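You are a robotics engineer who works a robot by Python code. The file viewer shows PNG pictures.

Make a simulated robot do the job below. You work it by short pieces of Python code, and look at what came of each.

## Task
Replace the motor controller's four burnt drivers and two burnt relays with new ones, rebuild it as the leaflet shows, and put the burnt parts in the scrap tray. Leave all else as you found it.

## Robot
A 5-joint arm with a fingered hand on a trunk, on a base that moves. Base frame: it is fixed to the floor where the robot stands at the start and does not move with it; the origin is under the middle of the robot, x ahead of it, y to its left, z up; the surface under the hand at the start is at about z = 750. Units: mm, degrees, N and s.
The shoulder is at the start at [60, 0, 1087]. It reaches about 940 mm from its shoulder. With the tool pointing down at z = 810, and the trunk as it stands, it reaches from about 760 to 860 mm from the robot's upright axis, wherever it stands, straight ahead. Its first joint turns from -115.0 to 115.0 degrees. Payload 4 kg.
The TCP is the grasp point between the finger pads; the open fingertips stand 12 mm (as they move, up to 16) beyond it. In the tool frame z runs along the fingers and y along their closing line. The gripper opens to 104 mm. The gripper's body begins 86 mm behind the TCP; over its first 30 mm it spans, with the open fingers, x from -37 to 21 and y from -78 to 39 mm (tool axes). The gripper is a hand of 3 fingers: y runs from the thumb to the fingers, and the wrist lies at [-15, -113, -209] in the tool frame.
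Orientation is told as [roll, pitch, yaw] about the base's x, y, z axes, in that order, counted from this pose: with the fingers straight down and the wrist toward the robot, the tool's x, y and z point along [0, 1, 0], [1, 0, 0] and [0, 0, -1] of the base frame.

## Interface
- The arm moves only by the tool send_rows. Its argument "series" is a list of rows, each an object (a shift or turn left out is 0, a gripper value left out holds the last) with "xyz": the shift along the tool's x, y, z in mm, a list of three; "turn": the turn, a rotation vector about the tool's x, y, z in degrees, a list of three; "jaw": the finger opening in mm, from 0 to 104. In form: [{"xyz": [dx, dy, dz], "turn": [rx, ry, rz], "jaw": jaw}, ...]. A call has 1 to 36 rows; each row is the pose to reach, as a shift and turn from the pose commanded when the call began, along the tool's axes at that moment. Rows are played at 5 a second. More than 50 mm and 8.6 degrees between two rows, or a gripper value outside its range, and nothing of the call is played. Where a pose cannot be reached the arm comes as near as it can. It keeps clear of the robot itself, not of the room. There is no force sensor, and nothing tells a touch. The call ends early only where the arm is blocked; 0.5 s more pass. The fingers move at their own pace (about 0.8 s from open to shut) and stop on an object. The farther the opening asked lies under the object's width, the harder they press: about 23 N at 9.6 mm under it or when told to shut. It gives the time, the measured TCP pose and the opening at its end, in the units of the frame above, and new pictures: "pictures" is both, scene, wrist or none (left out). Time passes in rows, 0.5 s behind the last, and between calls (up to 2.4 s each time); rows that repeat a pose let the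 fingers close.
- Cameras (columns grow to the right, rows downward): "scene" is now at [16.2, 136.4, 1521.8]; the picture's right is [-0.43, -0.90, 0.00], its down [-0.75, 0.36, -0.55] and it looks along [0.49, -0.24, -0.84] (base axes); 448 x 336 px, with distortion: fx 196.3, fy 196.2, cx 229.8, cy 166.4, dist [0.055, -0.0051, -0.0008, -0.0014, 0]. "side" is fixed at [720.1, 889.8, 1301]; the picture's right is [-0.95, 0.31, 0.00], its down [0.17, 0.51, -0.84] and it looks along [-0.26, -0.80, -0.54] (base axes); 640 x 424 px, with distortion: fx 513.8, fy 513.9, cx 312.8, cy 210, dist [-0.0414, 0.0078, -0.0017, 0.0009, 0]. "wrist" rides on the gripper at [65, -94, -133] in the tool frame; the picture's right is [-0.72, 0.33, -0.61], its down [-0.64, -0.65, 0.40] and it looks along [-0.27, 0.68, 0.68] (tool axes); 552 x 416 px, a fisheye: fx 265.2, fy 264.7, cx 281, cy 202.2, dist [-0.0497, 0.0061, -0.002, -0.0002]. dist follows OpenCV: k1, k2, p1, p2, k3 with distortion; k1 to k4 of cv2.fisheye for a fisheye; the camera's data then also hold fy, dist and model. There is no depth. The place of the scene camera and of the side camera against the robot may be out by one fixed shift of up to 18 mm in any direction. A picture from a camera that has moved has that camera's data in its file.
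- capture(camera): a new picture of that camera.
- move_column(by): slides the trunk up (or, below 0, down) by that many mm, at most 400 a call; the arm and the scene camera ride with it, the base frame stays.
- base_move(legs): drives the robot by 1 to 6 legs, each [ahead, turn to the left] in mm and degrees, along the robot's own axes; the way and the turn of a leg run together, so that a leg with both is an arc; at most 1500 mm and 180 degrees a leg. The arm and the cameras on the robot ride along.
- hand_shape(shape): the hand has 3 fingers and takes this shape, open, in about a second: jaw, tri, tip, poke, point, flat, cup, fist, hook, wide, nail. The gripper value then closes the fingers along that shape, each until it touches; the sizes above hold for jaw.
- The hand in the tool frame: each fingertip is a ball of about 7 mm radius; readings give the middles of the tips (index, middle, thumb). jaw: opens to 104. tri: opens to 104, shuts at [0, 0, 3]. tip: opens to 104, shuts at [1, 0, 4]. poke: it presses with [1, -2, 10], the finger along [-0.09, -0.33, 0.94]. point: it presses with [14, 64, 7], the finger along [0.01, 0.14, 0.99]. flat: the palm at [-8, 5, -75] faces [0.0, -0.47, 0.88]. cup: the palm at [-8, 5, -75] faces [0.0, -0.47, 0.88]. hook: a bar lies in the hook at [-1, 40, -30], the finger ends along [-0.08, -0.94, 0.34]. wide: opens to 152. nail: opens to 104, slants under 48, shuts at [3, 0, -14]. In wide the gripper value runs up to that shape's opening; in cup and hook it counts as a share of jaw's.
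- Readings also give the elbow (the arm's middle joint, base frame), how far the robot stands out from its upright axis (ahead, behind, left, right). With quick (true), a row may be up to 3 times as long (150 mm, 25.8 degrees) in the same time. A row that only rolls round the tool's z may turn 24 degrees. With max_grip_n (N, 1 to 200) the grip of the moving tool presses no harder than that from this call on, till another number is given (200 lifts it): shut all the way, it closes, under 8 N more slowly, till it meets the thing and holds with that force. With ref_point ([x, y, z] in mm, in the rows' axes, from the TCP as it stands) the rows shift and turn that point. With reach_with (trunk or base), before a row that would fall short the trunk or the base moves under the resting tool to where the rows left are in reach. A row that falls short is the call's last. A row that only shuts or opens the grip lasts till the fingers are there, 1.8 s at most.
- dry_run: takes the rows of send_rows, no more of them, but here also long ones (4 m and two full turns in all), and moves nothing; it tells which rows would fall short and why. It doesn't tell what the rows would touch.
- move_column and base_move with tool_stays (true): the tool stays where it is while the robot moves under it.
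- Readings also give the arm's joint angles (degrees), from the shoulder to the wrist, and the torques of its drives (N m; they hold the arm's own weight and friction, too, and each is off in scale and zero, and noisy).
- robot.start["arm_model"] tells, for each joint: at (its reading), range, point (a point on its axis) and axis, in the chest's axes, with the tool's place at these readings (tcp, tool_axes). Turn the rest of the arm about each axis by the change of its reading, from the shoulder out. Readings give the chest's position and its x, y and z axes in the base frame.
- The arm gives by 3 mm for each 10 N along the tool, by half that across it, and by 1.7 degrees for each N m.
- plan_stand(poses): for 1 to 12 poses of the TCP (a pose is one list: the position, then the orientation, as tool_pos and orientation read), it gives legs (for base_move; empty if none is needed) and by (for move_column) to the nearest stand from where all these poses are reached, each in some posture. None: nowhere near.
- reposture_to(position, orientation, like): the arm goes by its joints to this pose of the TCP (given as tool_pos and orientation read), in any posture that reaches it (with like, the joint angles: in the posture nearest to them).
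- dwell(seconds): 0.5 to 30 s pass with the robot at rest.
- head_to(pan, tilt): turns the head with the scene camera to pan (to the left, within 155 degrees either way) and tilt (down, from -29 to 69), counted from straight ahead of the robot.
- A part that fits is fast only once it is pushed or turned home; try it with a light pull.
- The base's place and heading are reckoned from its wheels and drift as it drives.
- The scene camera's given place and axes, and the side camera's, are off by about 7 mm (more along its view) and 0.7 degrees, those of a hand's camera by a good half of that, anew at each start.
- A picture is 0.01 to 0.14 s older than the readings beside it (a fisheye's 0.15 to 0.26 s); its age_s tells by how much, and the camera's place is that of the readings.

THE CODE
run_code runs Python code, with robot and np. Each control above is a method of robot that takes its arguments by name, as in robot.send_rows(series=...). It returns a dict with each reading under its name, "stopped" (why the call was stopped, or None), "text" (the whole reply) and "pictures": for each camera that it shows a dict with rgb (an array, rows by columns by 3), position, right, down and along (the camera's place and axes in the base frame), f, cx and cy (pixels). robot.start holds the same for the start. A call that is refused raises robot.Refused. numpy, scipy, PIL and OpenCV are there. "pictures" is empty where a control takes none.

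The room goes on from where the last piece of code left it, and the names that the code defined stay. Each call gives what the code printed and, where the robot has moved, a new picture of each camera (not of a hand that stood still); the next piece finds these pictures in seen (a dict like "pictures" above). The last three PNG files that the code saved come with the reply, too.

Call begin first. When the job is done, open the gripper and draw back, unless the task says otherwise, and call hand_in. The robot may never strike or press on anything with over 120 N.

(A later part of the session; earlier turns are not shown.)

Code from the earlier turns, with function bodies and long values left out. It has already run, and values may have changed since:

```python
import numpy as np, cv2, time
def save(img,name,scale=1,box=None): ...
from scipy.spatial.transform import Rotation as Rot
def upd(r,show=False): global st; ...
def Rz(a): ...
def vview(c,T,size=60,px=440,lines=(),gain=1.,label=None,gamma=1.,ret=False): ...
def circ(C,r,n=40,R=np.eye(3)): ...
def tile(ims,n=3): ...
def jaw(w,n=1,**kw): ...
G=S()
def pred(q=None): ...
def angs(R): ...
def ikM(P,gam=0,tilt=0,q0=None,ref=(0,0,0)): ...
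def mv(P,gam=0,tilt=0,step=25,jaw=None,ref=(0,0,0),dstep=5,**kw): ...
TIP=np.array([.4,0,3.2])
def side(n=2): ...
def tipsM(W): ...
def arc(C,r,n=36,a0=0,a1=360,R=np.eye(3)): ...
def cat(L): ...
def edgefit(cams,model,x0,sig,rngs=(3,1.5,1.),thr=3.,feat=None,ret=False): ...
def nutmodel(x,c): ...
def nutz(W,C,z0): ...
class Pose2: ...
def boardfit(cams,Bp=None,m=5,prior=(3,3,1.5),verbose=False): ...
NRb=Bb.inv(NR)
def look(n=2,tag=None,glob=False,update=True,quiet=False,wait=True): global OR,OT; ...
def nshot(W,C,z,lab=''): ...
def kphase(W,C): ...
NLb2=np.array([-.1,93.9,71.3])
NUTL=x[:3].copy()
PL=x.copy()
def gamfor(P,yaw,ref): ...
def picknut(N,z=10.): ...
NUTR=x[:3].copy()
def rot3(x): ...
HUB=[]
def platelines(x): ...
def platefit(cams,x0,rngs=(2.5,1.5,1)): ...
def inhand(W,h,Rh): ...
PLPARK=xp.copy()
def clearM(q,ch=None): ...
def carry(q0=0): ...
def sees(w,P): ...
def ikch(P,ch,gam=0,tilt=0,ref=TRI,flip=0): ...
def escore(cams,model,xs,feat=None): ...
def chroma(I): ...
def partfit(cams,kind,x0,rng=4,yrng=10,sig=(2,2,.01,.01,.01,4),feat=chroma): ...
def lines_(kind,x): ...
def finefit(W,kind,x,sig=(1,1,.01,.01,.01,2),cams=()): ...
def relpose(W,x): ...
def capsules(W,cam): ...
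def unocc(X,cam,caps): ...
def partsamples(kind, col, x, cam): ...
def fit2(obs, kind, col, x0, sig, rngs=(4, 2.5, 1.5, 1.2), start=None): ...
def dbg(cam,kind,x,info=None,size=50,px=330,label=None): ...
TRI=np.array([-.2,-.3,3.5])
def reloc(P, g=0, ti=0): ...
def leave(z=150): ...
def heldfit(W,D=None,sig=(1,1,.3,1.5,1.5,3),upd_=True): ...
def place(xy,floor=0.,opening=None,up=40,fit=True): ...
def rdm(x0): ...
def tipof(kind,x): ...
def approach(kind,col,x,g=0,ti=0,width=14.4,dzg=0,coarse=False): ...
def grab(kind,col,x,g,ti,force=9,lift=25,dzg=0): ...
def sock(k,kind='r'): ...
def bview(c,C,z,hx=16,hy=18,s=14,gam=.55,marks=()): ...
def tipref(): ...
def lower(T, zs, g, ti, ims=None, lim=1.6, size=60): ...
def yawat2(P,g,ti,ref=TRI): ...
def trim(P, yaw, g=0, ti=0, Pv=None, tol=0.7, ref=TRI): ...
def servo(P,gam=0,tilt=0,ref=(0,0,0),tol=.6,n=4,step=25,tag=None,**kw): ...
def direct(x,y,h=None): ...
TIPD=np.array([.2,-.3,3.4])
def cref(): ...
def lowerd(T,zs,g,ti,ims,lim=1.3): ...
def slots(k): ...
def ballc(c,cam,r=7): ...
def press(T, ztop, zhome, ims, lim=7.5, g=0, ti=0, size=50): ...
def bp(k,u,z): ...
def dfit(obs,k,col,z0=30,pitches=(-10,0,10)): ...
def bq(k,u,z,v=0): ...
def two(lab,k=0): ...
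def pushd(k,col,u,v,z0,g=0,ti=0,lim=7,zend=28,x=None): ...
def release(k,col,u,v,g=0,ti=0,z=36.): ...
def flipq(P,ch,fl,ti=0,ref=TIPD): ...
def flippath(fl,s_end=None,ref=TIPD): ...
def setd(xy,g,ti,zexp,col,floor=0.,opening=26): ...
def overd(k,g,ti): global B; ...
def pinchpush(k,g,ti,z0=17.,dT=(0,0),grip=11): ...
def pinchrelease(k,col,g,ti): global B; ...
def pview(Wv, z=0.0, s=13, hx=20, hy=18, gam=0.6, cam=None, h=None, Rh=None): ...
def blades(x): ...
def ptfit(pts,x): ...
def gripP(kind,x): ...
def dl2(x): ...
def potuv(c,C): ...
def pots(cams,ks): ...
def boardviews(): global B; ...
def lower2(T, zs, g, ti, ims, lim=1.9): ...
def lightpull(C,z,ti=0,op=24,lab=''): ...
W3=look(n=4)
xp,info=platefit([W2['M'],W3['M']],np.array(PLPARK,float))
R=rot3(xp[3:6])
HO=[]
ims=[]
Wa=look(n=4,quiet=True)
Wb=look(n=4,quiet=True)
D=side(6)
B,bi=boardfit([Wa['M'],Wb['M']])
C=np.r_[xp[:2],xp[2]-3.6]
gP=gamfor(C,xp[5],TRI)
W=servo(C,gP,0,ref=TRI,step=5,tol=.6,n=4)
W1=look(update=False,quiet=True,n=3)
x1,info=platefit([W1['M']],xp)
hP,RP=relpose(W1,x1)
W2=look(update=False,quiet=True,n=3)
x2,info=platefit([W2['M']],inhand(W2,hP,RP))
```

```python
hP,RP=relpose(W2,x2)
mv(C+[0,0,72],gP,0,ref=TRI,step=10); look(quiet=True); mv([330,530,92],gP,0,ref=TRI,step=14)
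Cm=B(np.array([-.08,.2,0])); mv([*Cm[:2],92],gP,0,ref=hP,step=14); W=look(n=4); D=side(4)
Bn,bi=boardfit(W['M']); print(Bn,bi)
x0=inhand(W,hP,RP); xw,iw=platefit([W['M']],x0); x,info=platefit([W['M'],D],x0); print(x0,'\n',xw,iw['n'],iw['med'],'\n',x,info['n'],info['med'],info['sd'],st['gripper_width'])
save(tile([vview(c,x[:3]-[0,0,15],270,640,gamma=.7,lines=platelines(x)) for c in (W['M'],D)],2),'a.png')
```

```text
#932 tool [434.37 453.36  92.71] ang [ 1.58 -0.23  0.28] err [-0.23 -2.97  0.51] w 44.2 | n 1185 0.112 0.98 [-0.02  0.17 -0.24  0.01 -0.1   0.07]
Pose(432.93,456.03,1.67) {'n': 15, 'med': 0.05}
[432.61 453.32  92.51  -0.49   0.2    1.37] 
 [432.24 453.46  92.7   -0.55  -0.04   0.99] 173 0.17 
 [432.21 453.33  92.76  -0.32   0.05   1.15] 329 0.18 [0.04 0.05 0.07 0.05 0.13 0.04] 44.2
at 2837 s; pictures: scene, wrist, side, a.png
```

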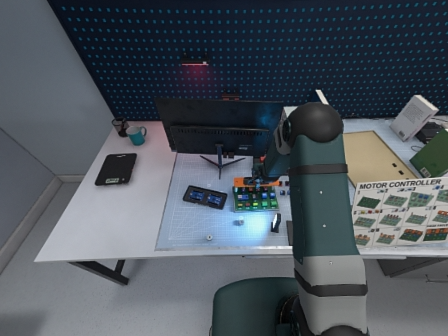

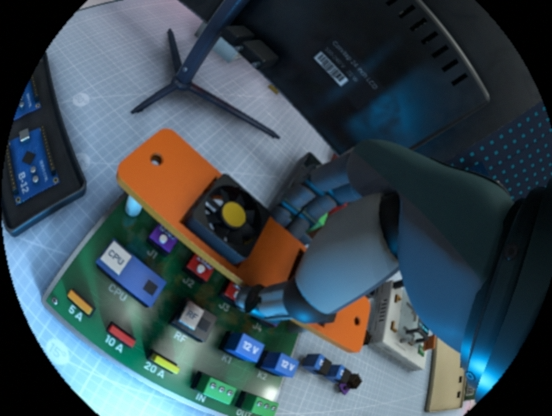

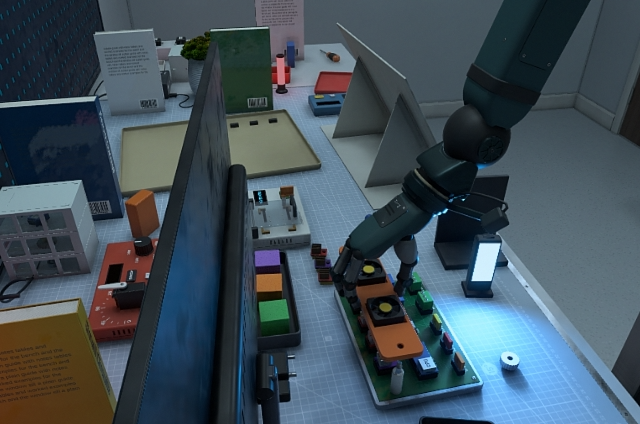

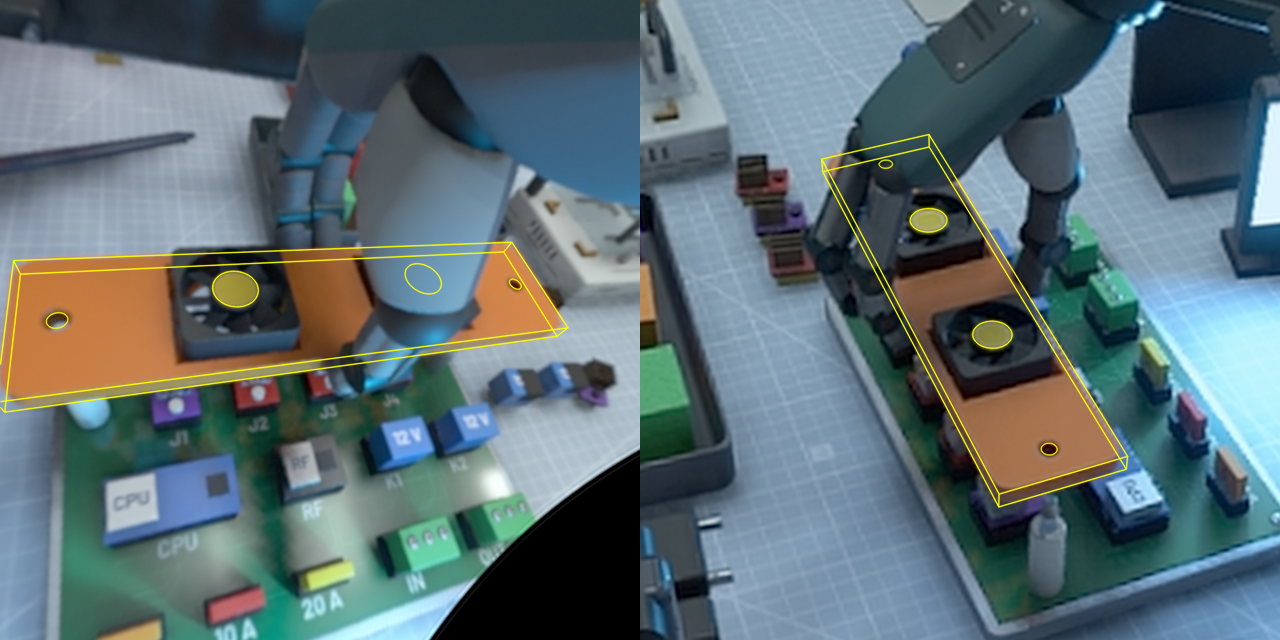

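```python
hP,RP=relpose(W,x); B=Bn; Cm=B(np.array([-.05,.1,0])); gP=-.3
W=servo(np.array([*Cm[:2],79]),gP,0,ref=hP,tol=(.45,.45,1),n=6,step=5); D=side(4); x,info=platefit([W['M'],D],inhand(W,hP,RP)); print(x,Cm,B)
def holes(x): return [(B.inv(x[:3]+rot3(x[3:6])@[0,s*93.7,0])-n)[:2].round(2).tolist() for s,n in ((1,NLb2),(-1,NRb))]
print('holes off',holes(x)); ims=[]
for z in (77,75,73.3,71.6,70,68):
    mv([*Cm[:2],z],gP,0,ref=hP,step=1.7); W=look(update=False,quiet=True,n=2); D=side(2); x,info=platefit([W['M'],D],inhand(W,hP,RP)); e=W['p']+W['R']@hP-[*Cm[:2],z]
    print(z,e.round(2),x,holes(x),*boardfit(W['M']))
    if z>76: G.dp=G.dp+e*.5
    ims.append(np.vstack([vview(c,[*B(NLb2)[:2],66],45,250,gamma=.8,label=z) for c in (W['M'],D)]+[vview(W['M'],[*B(NRb)[:2],66],45,250,gamma=.8)]))
    if e[2]>1.5 or abs(x[3])>2.2: break
save(np.hstack(ims),'a.png')
```

```text
#935 servo [432.87 456.12  79.  ] e [ 0.21 -0.12 -0.43] ang [ 1.95 -0.28 -0.27] it 3 w 44.2 n 1177 0.98
[433.15 456.13  78.34  -0.37   0.53   1.47] [432.87 456.12   0.  ] Pose(432.93,456.03,1.67)
holes off [[0.65, -0.11], [-0.03, -0.11]]
77 [ 1.36  0.05 -0.1 ] [434.33 456.3   76.6   -0.37  -0.06   1.48] [[1.83, 0.03], [1.17, 0.02]] Pose(432.90,455.95,1.62) {'n': 16, 'med': 0.07}
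75 [0.6  0.22 0.57] [433.59 456.47  75.25  -0.35  -0.03   1.5 ] [[1.07, 0.23], [0.46, 0.22]] Pose(432.94,455.94,1.64) {'n': 15, 'med': 0.08}
73.3 [-0.27  0.35  0.06] [432.65 456.6   73.14  -0.41   0.03   1.46] [[0.18, 0.37], [-0.53, 0.37]] Pose(432.94,455.96,1.63) {'n': 14, 'med': 0.08}
71.6 [ 0.69  0.06 -0.03] [433.6  456.25  71.36  -0.44   0.07   1.55] [[0.98, -0.0], [0.54, -0.01]] Pose(432.92,455.99,1.62) {'n': 15, 'med': 0.07}
70 [0.81 0.21 0.05] [433.69 456.39  69.86  -0.43   0.09   1.62] [[0.97, 0.14], [0.76, 0.14]] Pose(432.95,455.99,1.63) {'n': 15, 'med': 0.07}
68 [-0.14  0.41 -0.57] [432.75 456.61  67.27  -0.4   -0.     1.56] [[0.12, 0.38], [-0.28, 0.38]] Pose(432.94,456.00,1.64) {'n': 14, 'med': 0.06}
at 2848 s; pictures: scene, wrist, side, a.png
```

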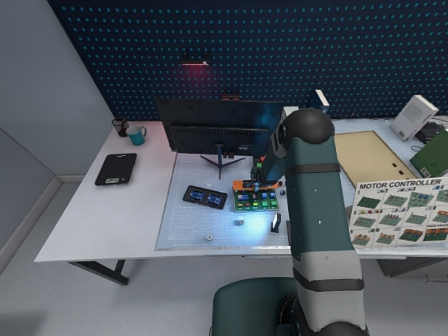

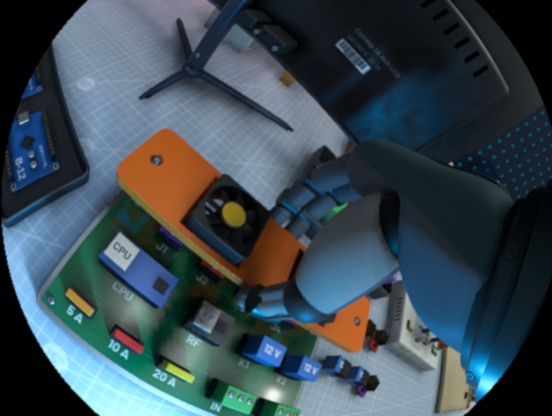

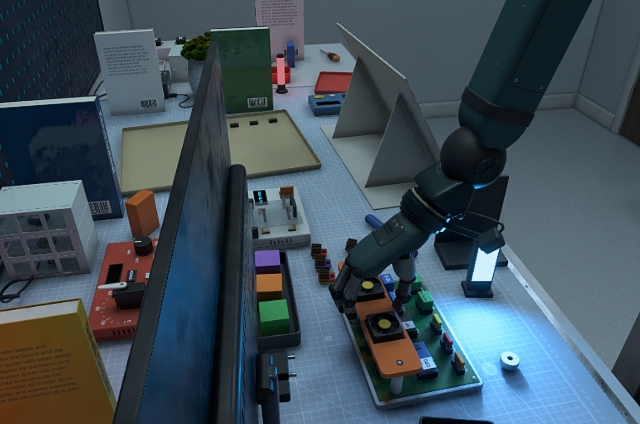

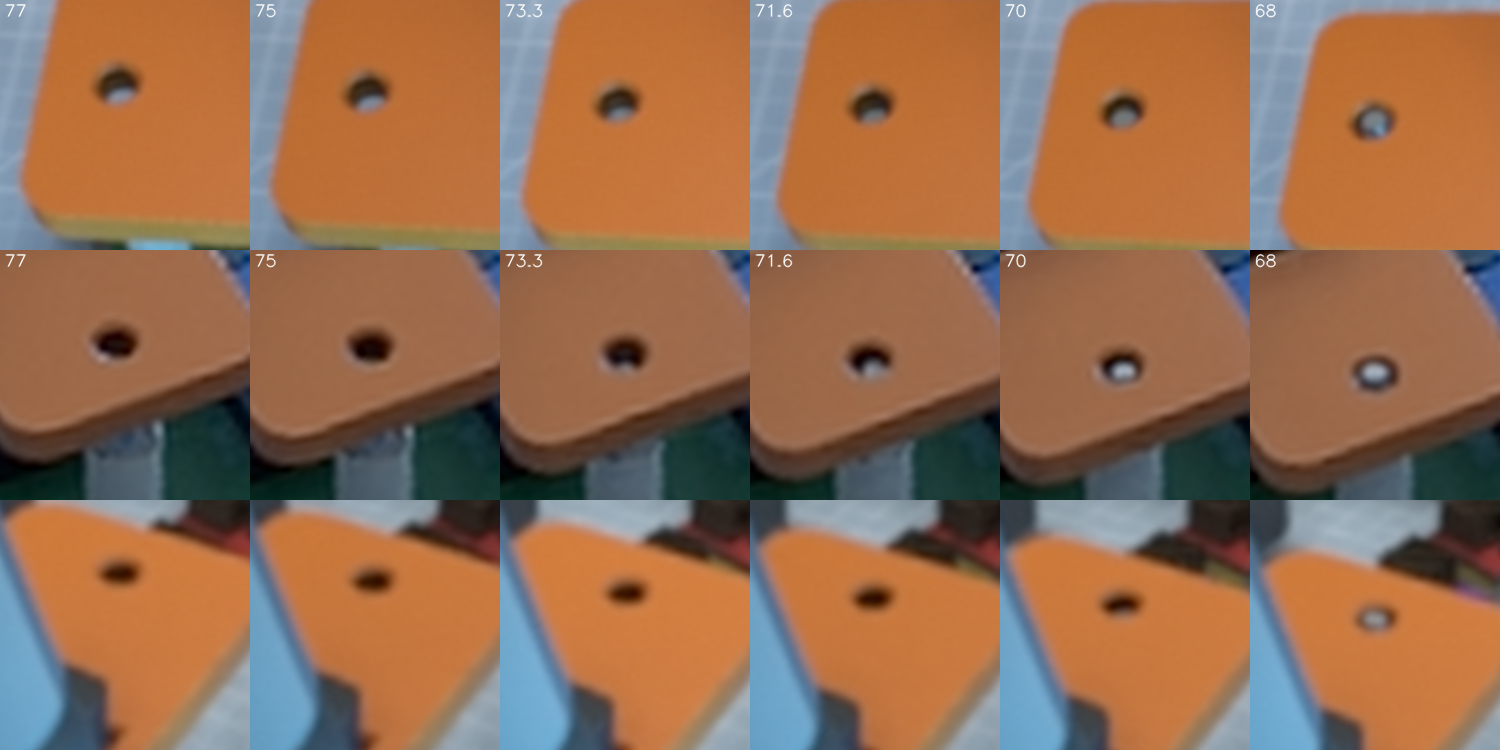

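```python
for z in (65,62,59.5,57.8,56.5,55.5):
    mv([*(Cm[:2]+[-.3,-.2]),z],gP,0,ref=hP,step=1.7); W=look(update=False,quiet=True,n=2); D=side(2); x,info=platefit([W['M'],D],inhand(W,hP,RP)); e=W['p']+W['R']@hP-[*Cm[:2],z]
    print(z,e.round(2),x,holes(x),*boardfit(W['M']))
    if e[2]>1.1 or abs(x[3])>2.2: break
assert x[2]<58.6
jaw(70,max_grip_n=5); mv([*Cm[:2],75],gP,0,ref=hP,step=5); mv([*Cm[:2],115],gP,0,ref=hP,step=14); W=look(quiet=True,n=4); D=side(4); B,bi=boardfit(W['M'])
xpl,info=platefit([W['M'],D],x); print(xpl,holes(xpl),B,bi,'was',PL[:4])
save(tile([vview(c,xpl[:3]-[0,0,15],270,640,gamma=.7,lines=platelines(xpl)) for c in (W['M'],D)],2),'a.png')
```

```text
65 [0.09 0.56 0.12] [432.94 456.79  65.    -0.44   0.06   1.54] [[0.35, 0.56], [-0.11, 0.55]] Pose(432.94,456.00,1.63) {'n': 14, 'med': 0.05}
62 [0.27 0.64 0.07] [433.14 456.8   61.99  -0.1    0.28   1.63] [[0.41, 0.57], [0.24, 0.56]] Pose(432.93,456.03,1.66) {'n': 14, 'med': 0.07}
59.5 [0.3  0.17 1.1 ] [433.19 456.42  60.45   0.58   0.29   1.48] [[0.7, 0.18], [0.03, 0.18]] Pose(432.91,456.02,1.64) {'n': 14, 'med': 0.05}
Traceback (most recent call last):
  File "code203", line 6, in <module>
    assert x[2]<58.6
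           ^^^^^^^^^
AssertionError
at 2852 s; pictures: scene, wrist, side
```

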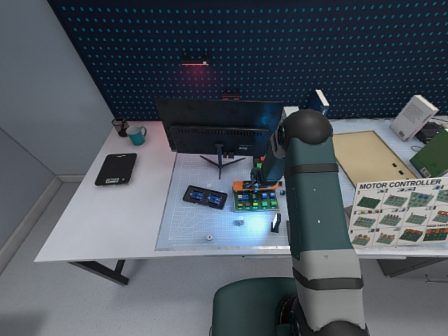

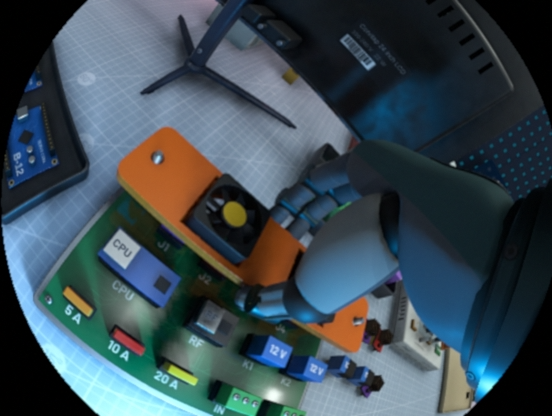

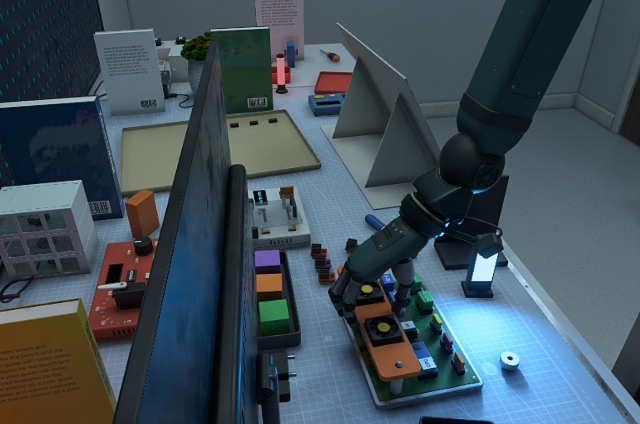

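```python
T=Cm[:2]+[-.7,-.5]
for z in (58.6,57.3,56,55):
    mv([*T,z],gP,0,ref=hP,step=1.7); W=look(update=False,quiet=True,n=2); D=side(2); x,info=platefit([W['M'],D],x-[0,0,.7,0,0,0]); e=W['p']+W['R']@hP-[*Cm[:2],z]
    print(z,e.round(2),x,holes(x),'ends %.1f %.1f'%(x[2]+93.7*np.sin(np.radians(x[3])),x[2]-93.7*np.sin(np.radians(x[3]))),*boardfit(W['M']))
    if e[2]>2 or abs(x[3])>2.2: break
save(tile([vview(c,x[:3]-[0,0,10],250,640,gamma=.7) for c in (W['M'],D)],2),'a.png')
```

```text
58.6 [-0.61 -0.39  0.56] [432.37 455.97  58.96  -0.41   0.21   1.52] [[-0.21, -0.24], [-0.73, -0.25]] ends 58.3 59.6 Pose(432.91,456.00,1.63) {'n': 13, 'med': 0.04}
57.3 [-0.54 -0.25  0.6 ] [432.38 455.83  57.96  -0.1    0.37   1.6 ] [[-0.34, -0.38], [-0.6, -0.39]] ends 57.8 58.1 Pose(432.94,456.03,1.63) {'n': 13, 'med': 0.04}
56 [-0.49 -0.19  1.52] [432.41 455.83  57.91  -0.09   0.38   1.62] [[-0.33, -0.38], [-0.55, -0.39]] ends 57.8 58.0 Pose(432.92,456.02,1.65) {'n': 13, 'med': 0.04}
55 [-0.45 -0.16  2.07] [432.42 455.85  57.92  -0.11   0.32   1.6 ] [[-0.29, -0.36], [-0.56, -0.37]] ends 57.7 58.1 Pose(432.92,455.99,1.63) {'n': 13, 'med': 0.04}
at 2855 s; pictures: scene, wrist, side, a.png
```

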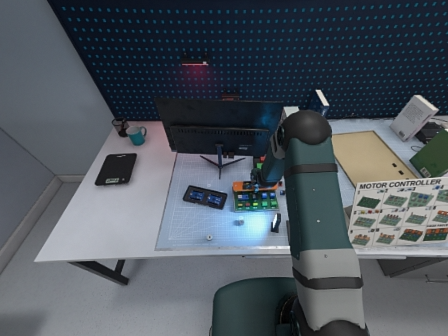

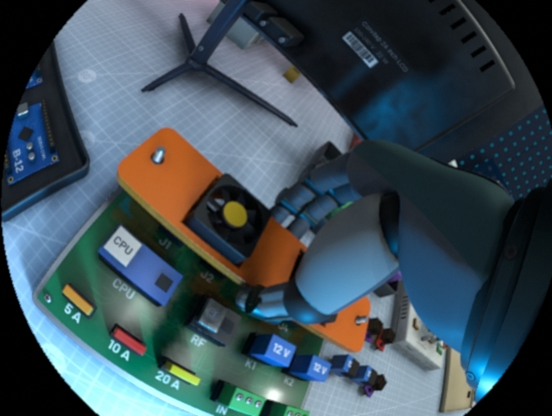

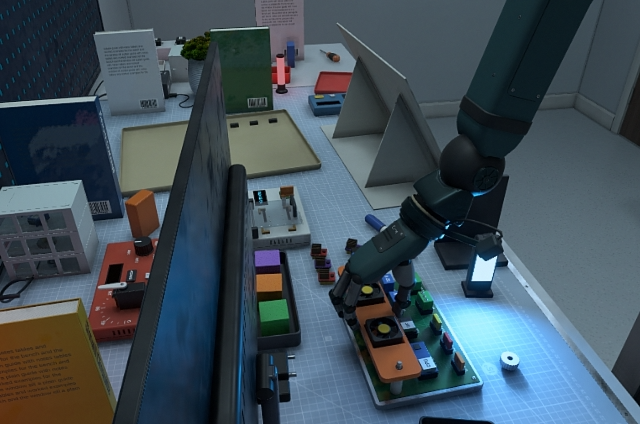

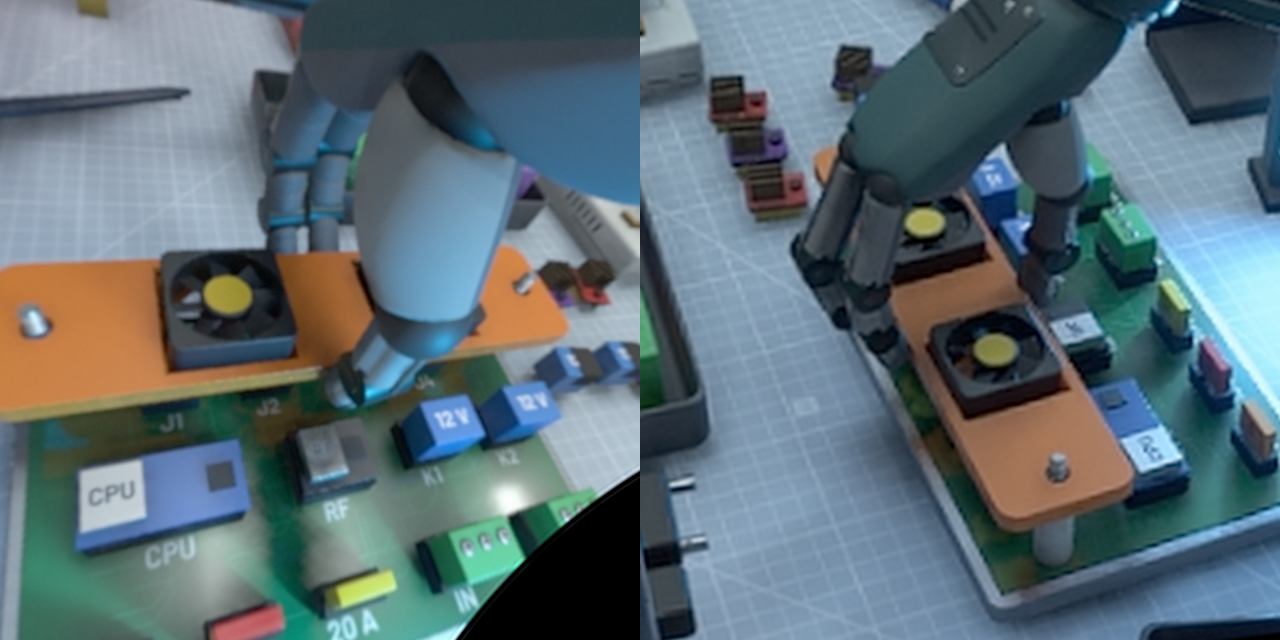

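```python
mv([*T,56.8],gP,0,ref=hP,step=2); jaw(70,max_grip_n=5); mv([*T,75],gP,0,ref=hP,step=5); mv([*T,115],gP,0,ref=hP,step=14); W=look(quiet=True,n=4); D=side(4)
mv([400,400,115],0,0,ref=TRI); W2=look(quiet=True,n=4); B,bi=boardfit([W['M'],W2['M']])
xpl,info=platefit([W['M'],W2['M'],D],x); print(xpl,holes(xpl),B,bi,'was',PL[:4])
R=rot3(xpl[3:6])
for h in HUB:
    C=xpl[:3]+R@h[:3]; y,i=edgefit([W['M'],W2['M'],D],lambda v,c:arc(v[:3],h[3],32),C,[2,2,2],rngs=(2,1.3,1)); print('hub',(R.T@(y[:3]-xpl[:3])).round(2),'was',h[:3],i['med'])
save(tile([vview(c,xpl[:3]-[0,0,15],270,640,gamma=.7,lines=platelines(xpl)) for c in (W2['M'],D)],2),'a.png')
```

```text
[432.35 455.82  57.79  -0.06   0.24   1.64] [[-0.48, -0.44], [-0.53, -0.45]] Pose(432.93,456.08,1.64) {'n': 33, 'med': 0.07} was [433.1  455.87  57.71   1.79]
hub [ 0.68 37.33  9.49] was [ 0.63 37.35  9.8 ] 0.11
hub [ -0.28 -38.35   9.43] was [ -0.37 -38.38   9.71] 0.1
at 2861 s; pictures: scene, wrist, side, a.png
```

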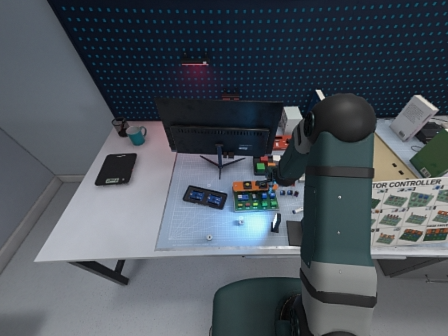

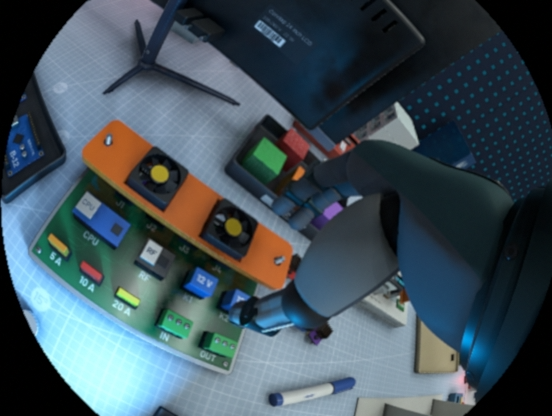

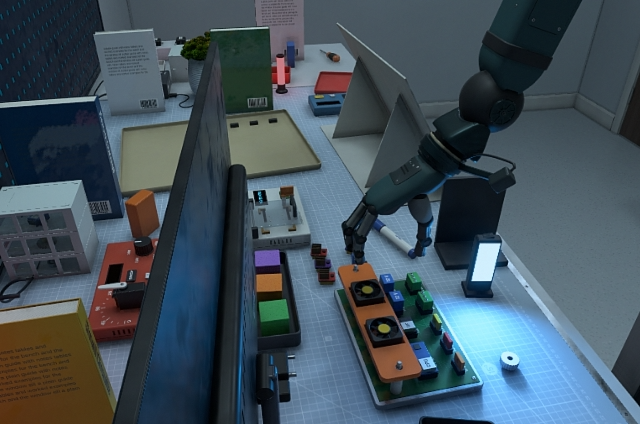

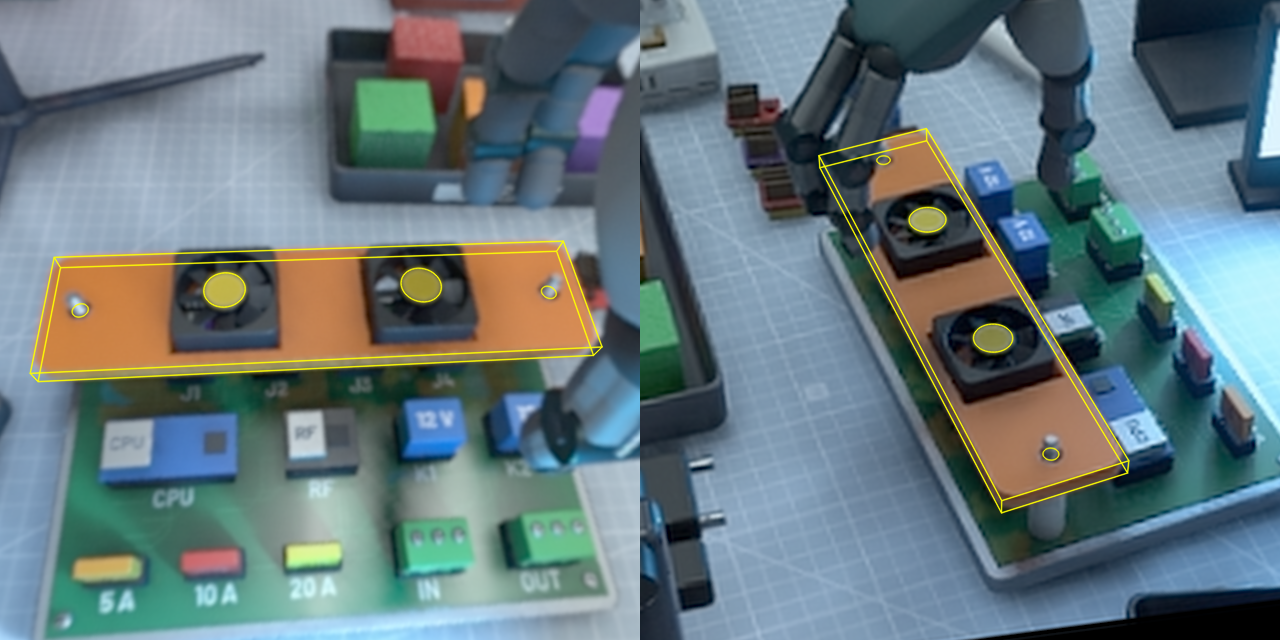

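```python
print(NUTL,NUTR)
mv([350,480,115],0,0,ref=TRI); upd(robot.hand_shape(shape='tip')); jaw(38,max_grip_n=5); mv([290,520,100],0,0,ref=TIP); look(quiet=True)
W,W2=picknut(NUTL); D=side(4); C=W2['p']+W2['R']@TIP
x,info=edgefit([W2['M'],D],nutmodel,[C[0]-1.5,C[1],C[2]+3.5,12.1,3.3],[2,2,1,.01,.01],rngs=(2.5,1.5,1)); print(x,info,C); hN=W2['R'].T@(x[:3]-W2['p']); print(hN,st['gripper_width'],st['fingertips'])
save(tile([nshot(W,NUTL,13.5),nshot(W2,x,x[2]),vview(D,x[:3],60,330,lines=[circ(x[:3],12.1)])],3),'a.png')
```

```text
[263.28 530.53  13.95] [199.45 673.01  13.33]
nut at [262.6  530.28  13.5 ] 0.19
#955 servo [262.6  530.28  10.  ] e [-0.04 -0.54 -0.43] ang [12.92  0.18 -0.32] it 3 w 36.7 n 848 0.95
20.2 [[-0.3, 17.3, 3.6], [-9.0, -2.8, -51.9], [0.4, -18.5, 3.8]]
[261.41 529.1   34.37  12.1    3.3 ] {'n': 102, 'of': 128, 'med': 0.22, 'sd': array([0.09, 0.1 , 0.11, 0.01, 0.01])} [261.98 529.03  29.88]
[ 0.6  -0.54 -1.29] 20.2 [[-0.3, 17.3, 3.6], [-8.9, -2.9, -57.0], [0.4, -18.5, 3.8]]
at 2877 s; pictures: scene, wrist, side, a.png
```

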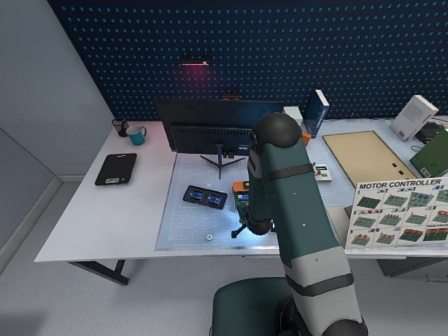

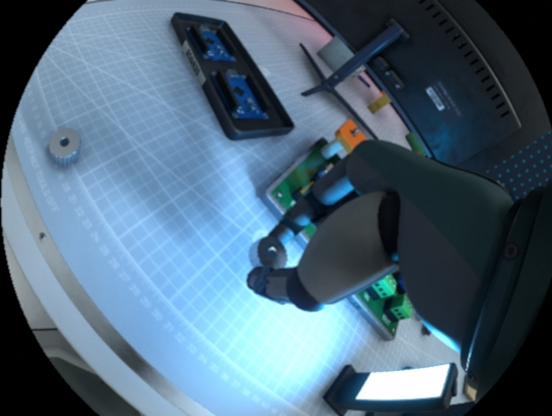

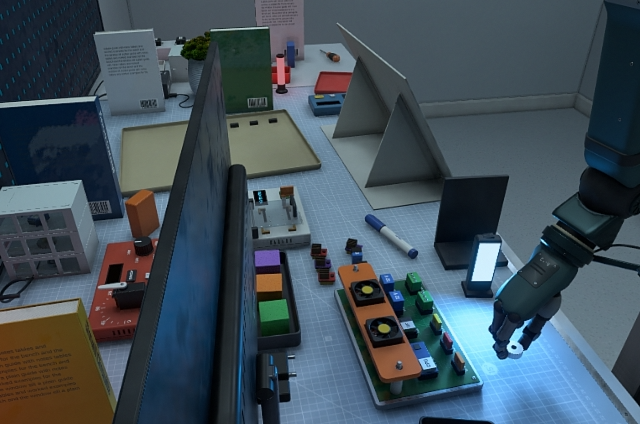

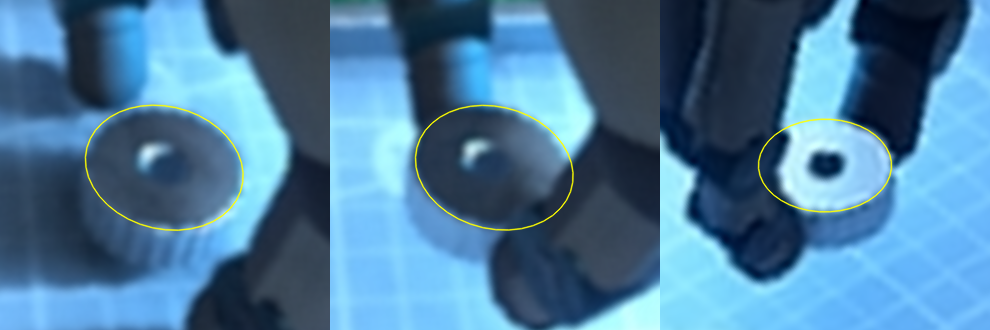

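```python
def nutpose2(cams,C,sig=(2,2,2,6,6)):
    C=np.array(C[:3],float)
    def m(x,c):
        R=Rot.from_rotvec([x[3],x[4],0],degrees=True).as_matrix(); a=np.degrees(np.arctan2(*(c['position']-C)[1::-1])); T=x[:3]
        return cat([arc(T,12.1,40,R=R),arc(T,3.3,16,R=R),arc(T-10*R[:,2],12.1,20,a-55,a+55,R)])
    x,info=edgefit(cams,m,[*C,0,0],sig,rngs=(2.5,1.5,1)); return x,info
def nutl(x):
    R=Rot.from_rotvec([x[3],x[4],0],degrees=True).as_matrix(); return [circ(x[:3],12.1,R=R),circ(x[:3],3.3,R=R),circ(x[:3]-10*R[:,2],12.1,R=R)]
def overstud(Nb,hN):
    global B
    C=B(Nb); p,R=pred(); p=p+R@hN; mv([p[0],p[1],105],0,ref=hN,step=14); mv([*C[:2],105],0,ref=hN,step=20); look(quiet=True)
    mv([*C[:2],88],0,ref=hN,step=8); W=look(quiet=True,n=5); D=side(5); Bn,bi=boardfit(W['M']); print(Bn,bi)
    x,info=nutpose2([W['M'],D],W['p']+W['R']@hN); print('nut',x,info,'h',W['R'].T@(x[:3]-W['p']),st['gripper_width'])
    C=Bn(Nb); save(tile([vview(c,x[:3]-[0,0,12],60,480,gamma=.75,lines=l) for c in (W['M'],D) for l in ([],nutl(x)+[(circ([*C[:2],68.2],2.),(0,255,0))])],2),'a.png')
    return W,x,Bn
W,x,Bn=overstud(NLb2,hN)
```

```text
Pose(432.82,456.01,1.51) {'n': 11, 'med': 0.09}
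nut [430.22 550.13  87.22   1.38   1.68] {'n': 127, 'of': 152, 'med': 0.19, 'sd': array([0.08, 0.08, 0.13, 0.62, 0.75])} h [ 1.   -0.27 -1.49] 19.6
at 2882 s; pictures: scene, wrist, side, a.png
```

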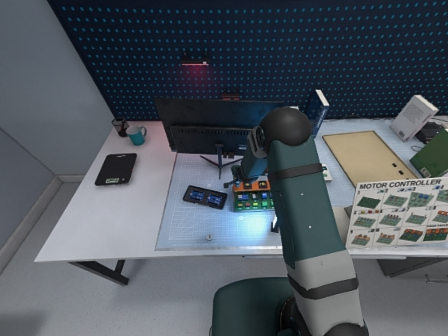

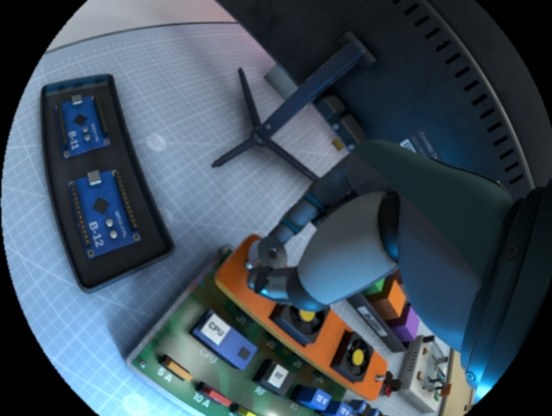

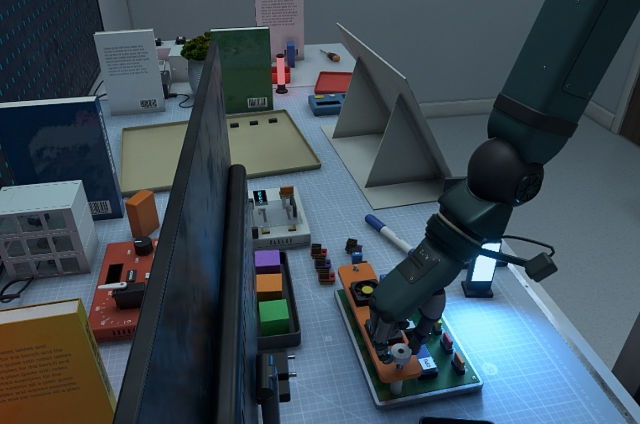

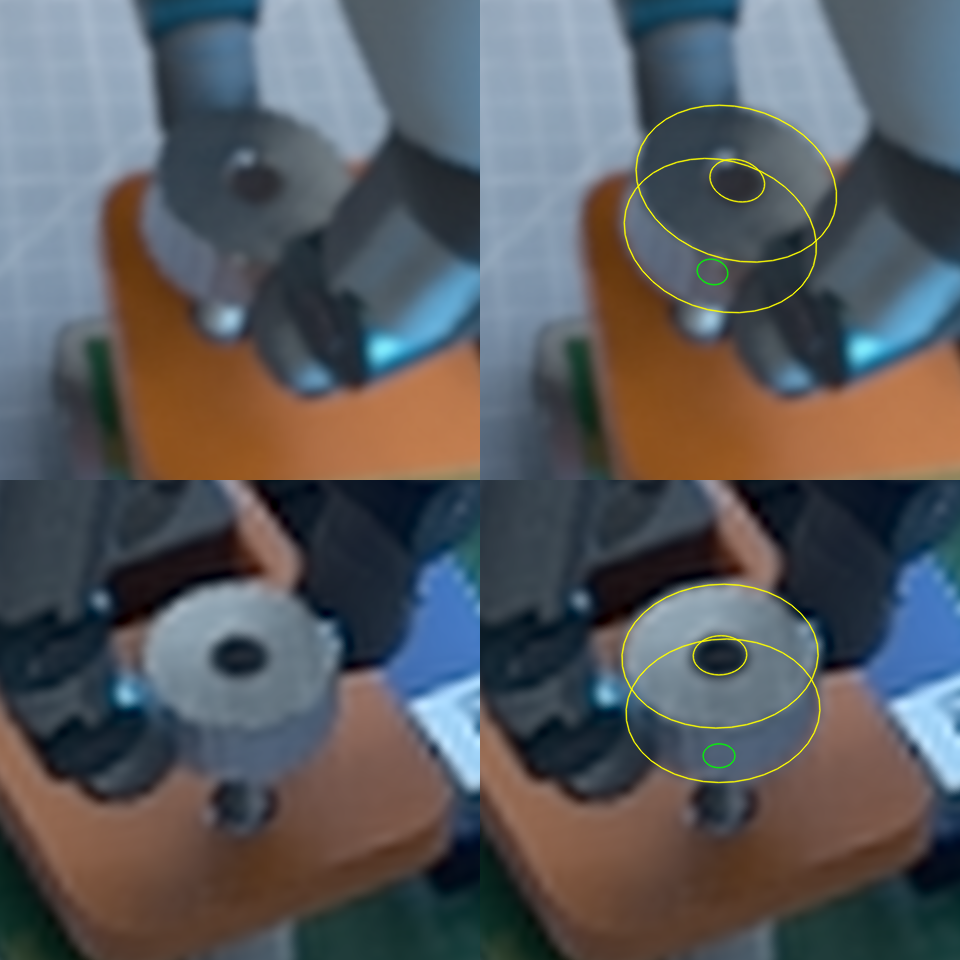

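```python
def nuton(Nb,W,x):
    R=Rot.from_rotvec([x[3],x[4],0],degrees=True).as_matrix(); hT=W['R'].T@(x[:3]-W['p']); hB=W['R'].T@(x[:3]-13.5*R[:,2]-W['p'])
    t=Rz(angs(W['R'])[0]).T@[x[3],x[4],0]; a=angs(W['R']); g=float(np.clip(a[1]-.7*t[0],-4,4)); ti=float(np.clip(a[2]+.7*t[1],-4,4)); print('g,ti',g,ti)
    C=B(Nb); W=servo(np.array([*C[:2],71.]),g,ti,ref=hB,tol=(.4,.4,1),n=6,step=3); ims=[]
    for z in (69.5,67.8,66,64.3,62.7,61.3,60.2):
        mv([*C[:2],z],g,ti,ref=hB,step=1.7); W=look(update=False,quiet=True,n=2); D=side(2); e=W['p']+W['R']@hB-[*C[:2],z]; x,info=nutpose2([W['M'],D],W['p']+W['R']@hT)
        print(z,e.round(2),'nut',np.r_[x[:2]-C[:2],x[2:]].round(2),st['gripper_width'],*boardfit(W['M']))
        if z>69: G.dp=G.dp+e*.5
        ims.append(np.vstack([vview(c,[*C[:2],70],50,230,gamma=.75,label=z) for c in (W['M'],D)]))
        if e[2]>1.2 or np.hypot(x[3],x[4])>7: break
    save(np.hstack(ims),'a.png'); return g,ti,hB,z,x
B=Pose2(432.9,456.04,1.62); g,ti,hB,z,x=nuton(NLb2,W,x)
```

```text
g,ti -1.1879136456234702 0.7504967107122802
#959 servo [430.15 549.9   71.  ] e [ 0.29  0.28 -0.05] ang [12.41 -0.93  0.9 ] it 1 w 20.0 n 999 0.96
69.5 [0.45 0.14 0.36] nut [ 0.28  0.46 82.95  0.96 -0.86] 18.7 Pose(432.86,455.99,1.54) {'n': 10, 'med': 0.07}
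67.8 [-0.34 -0.26  0.36] nut [-0.41 -0.3  81.26  1.1  -0.79] 19.2 Pose(432.81,456.01,1.53) {'n': 10, 'med': 0.06}
66 [-0.2  -0.22  1.06] nut [-0.19 -0.56 80.25  1.17 -0.76] 19.2 Pose(432.78,456.05,1.56) {'n': 10, 'med': 0.1}
64.3 [-0.49 -0.54 -0.47] nut [-0.24 -0.13 77.33  2.08  1.07] 19.9 Pose(432.87,456.08,1.57) {'n': 10, 'med': 0.07}
62.7 [-0.24 -0.6  -0.21] nut [ 0.16 -0.03 75.75  2.96  1.96] 18.2 Pose(432.91,456.09,1.59) {'n': 10, 'med': 0.1}
61.3 [-0.22 -1.07  0.77] nut [ 0.02  0.05 75.72  2.21  1.11] 18.2 Pose(432.86,456.04,1.58) {'n': 10, 'med': 0.09}
60.2 [-0.22 -0.96  1.71] nut [ 0.11 -0.07 75.7   2.88  1.33] 19.5 Pose(432.84,455.97,1.55) {'n': 10, 'med': 0.06}
at 2891 s; pictures: scene, wrist, side, a.png
```

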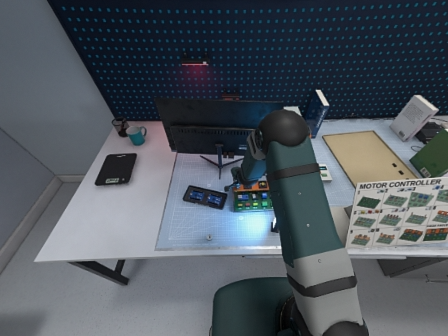

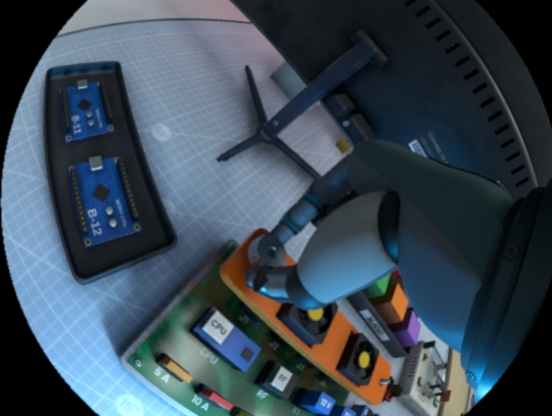

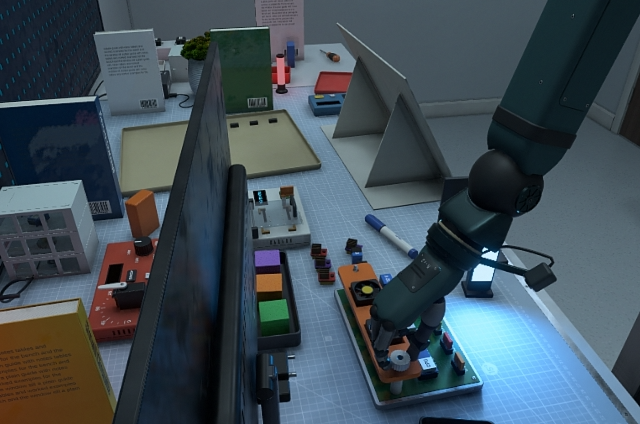

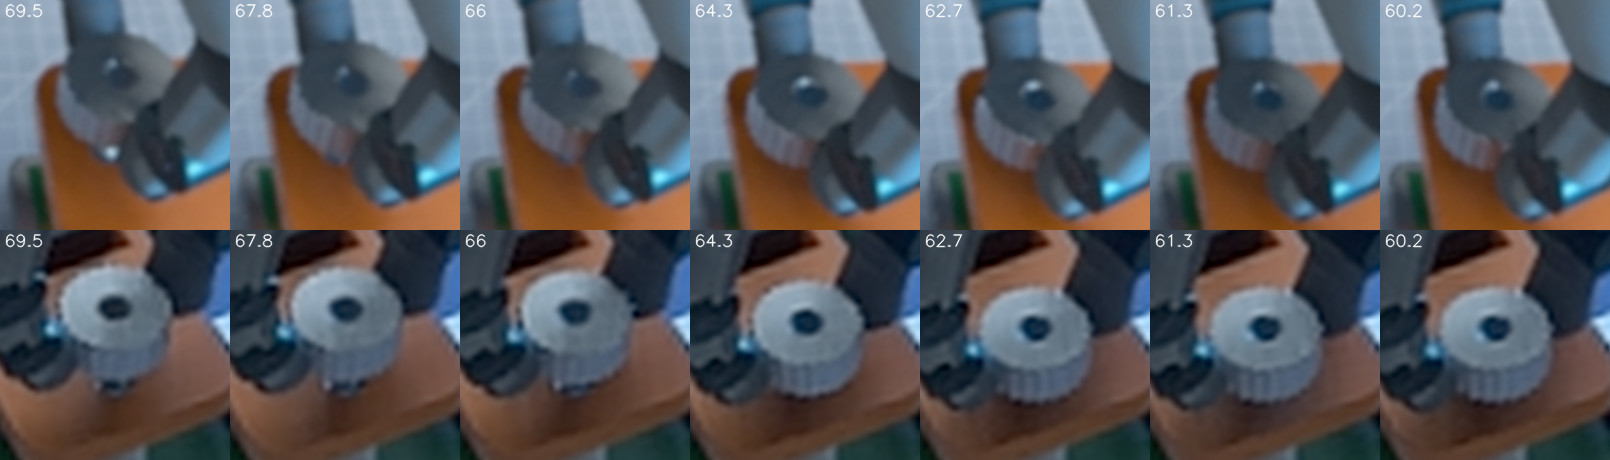

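```python
def stroke4(Nb,zn,g0,g1,grip=8,below=4.6,opening=38,dz=-.4,ims=None,stop=None):
    global B
    C=B(Nb); z=max(zn-below,66.8)
    mv([*C[:2],z+.3],g0,ref=TIP,dstep=7)
    for i in range(3):
        if i: mv([*C[:2],z],g0,ref=TIP)
        W=look(quiet=True,n=2); e=W['p']+W['R']@TIP-[*C[:2],z]
        if np.abs(e).max()<.9: break
    Bn,bi=boardfit(W['M'])
    if bi['n']>=5: B=Bn
    zn,m=nutz(W,B(Nb),zn); kp=kphase(W,np.r_[B(Nb)[:2],zn])
    if ims is not None: ims.append(nshot(W,B(Nb),zn,zn))
    print('z',zn,m,'knurl',kp,B,bi['n'],end=' | ')
    if stop and zn<stop: print('stop'); return zn,False
    jaw(0,max_grip_n=grip); w0=st['gripper_width']
    mv([*C[:2],z+dz],g1,ref=TIP,dstep=5.5); w1=st['gripper_width']; t1=np.array(st['fingertips'])
    jaw(opening); print('w',w0,w1,'tipx',t1[[0,2],0],'gap %.1f'%np.linalg.norm(t1[0]-t1[2]))
    return zn,np.linalg.norm(t1[0]-t1[2])>28
C=B(NLb2); mv([*C[:2],61.2],g,ti,ref=hB); jaw(38,max_grip_n=8); mv([*C[:2],71.2],0,0,ref=TIP)
print([clearM(ikM([*C[:2],67],gg,0,ref=TIP)) for gg in (-36,0,40)])
zn=75.7; ims=[]; t0=time.time()
for i in range(4):
    zn,ok=stroke4(NLb2,zn,-36,40,ims=ims)
    if not ok: break
save(tile(ims,4),'a.png'); print(time.time()-t0)
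```

```text
[(105, 'monitor', 1), (82, 'monitor', 1), (80, 'lamp', 7)]
z 75.86 0.27 knurl (-1.4, 0.13) Pose(432.92,455.80,1.59) 8 | w 20.1 21.2 tipx [-0.5  1.2] gap 34.9
z 75.74 0.32 knurl (2.9, 0.14) Pose(432.86,455.81,1.59) 8 | w 20.1 18.7 tipx [ 0.3 -0.2] gap 35.8
z 75.37 0.24 knurl (2.1, 0.14) Pose(432.89,455.79,1.58) 8 | w 23.2 23.6 tipx [0.3 0.1] gap 34.9
z 75.39 0.46 knurl (-6.3, 0.14) Pose(432.85,455.74,1.58) 8 | w 22.1 19.6 tipx [-0.1  0.2] gap 34.4
138.155855178833
at 2945 s; pictures: scene, wrist, side, a.png
```

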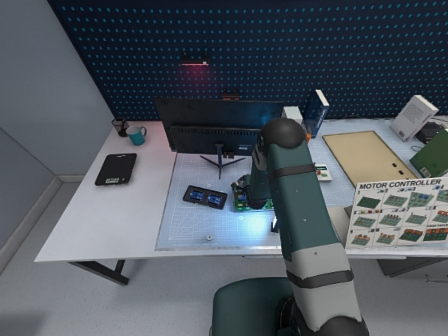

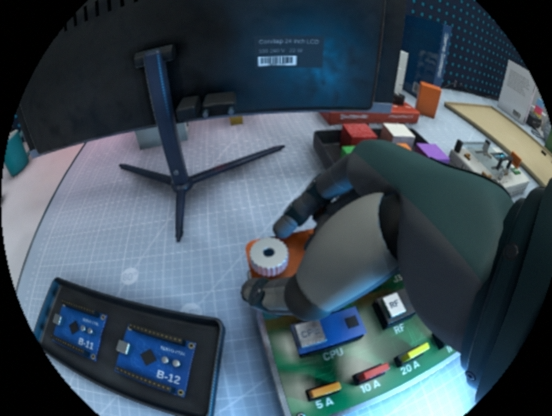

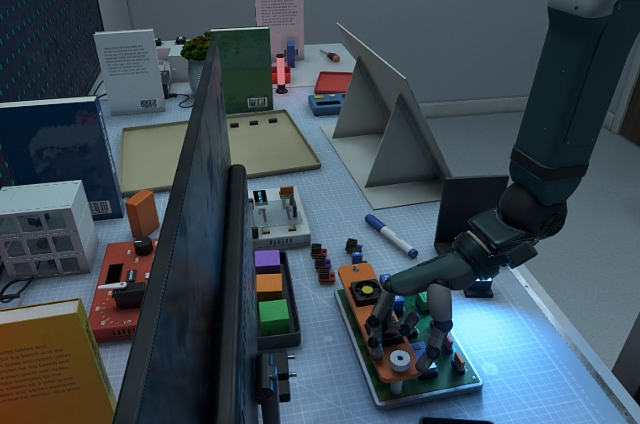

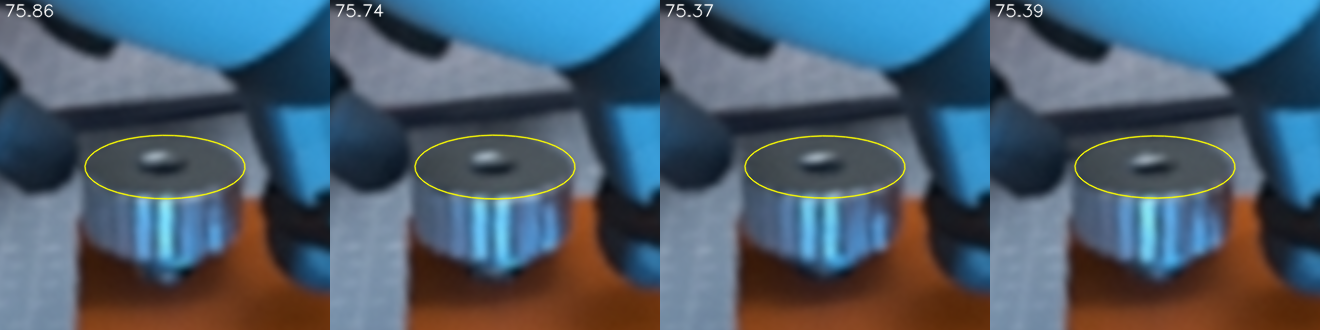

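```python
ims=[]
for i in range(10):
    zn,ok=stroke4(NLb2,zn-.15,-36,40,ims=ims,dz=-.25,stop=71.9)
    if not ok: break
save(tile(ims,5),'a.png',.8)
```

```text
z 75.3 0.37 knurl (3.3, 0.14) Pose(432.81,455.81,1.58) 8 | w 17.5 19.3 tipx [-0.7  0.3] gap 36.4
z 74.77 0.24 knurl (-4.6, 0.13) Pose(432.84,455.70,1.58) 8 | w 20.4 20.4 tipx [0.3 0.8] gap 33.9
z 74.76 0.23 knurl (-7.4, 0.13) Pose(432.86,455.71,1.58) 8 | w 20.5 19.8 tipx [0.8 0.7] gap 34.2
z 74.47 0.3 knurl (2.7, 0.14) Pose(432.77,455.75,1.56) 8 | w 22.7 22.9 tipx [0.1 0.8] gap 34.8
z 74.21 0.18 knurl (-5.0, 0.14) Pose(432.89,455.88,1.60) 8 | w 21.1 18.0 tipx [-0.1  0. ] gap 34.6
z 74.06 0.16 knurl (5.2, 0.14) Pose(432.88,455.76,1.59) 8 | w 19.6 19.4 tipx [0.  1.2] gap 33.9
z 73.96 0.32 knurl (1.2, 0.14) Pose(432.82,455.69,1.55) 8 | w 20.1 18.3 tipx [-0.4  0. ] gap 34.7
z 73.7 0.21 knurl (-7.3, 0.14) Pose(432.86,455.75,1.58) 8 | w 18.2 16.3 tipx [0.  0.4] gap 35.7
z 73.46 0.17 knurl (1.7, 0.13) Pose(432.83,455.77,1.58) 8 | w 18.8 20.7 tipx [0.4 1.1] gap 36.1
z 73.23 0.2 knurl (-1.2, 0.15) Pose(432.80,455.75,1.56) 8 | w 21.0 18.9 tipx [0.3 0.8] gap 33.3
at 3082 s; pictures: scene, wrist, side, a.png
```

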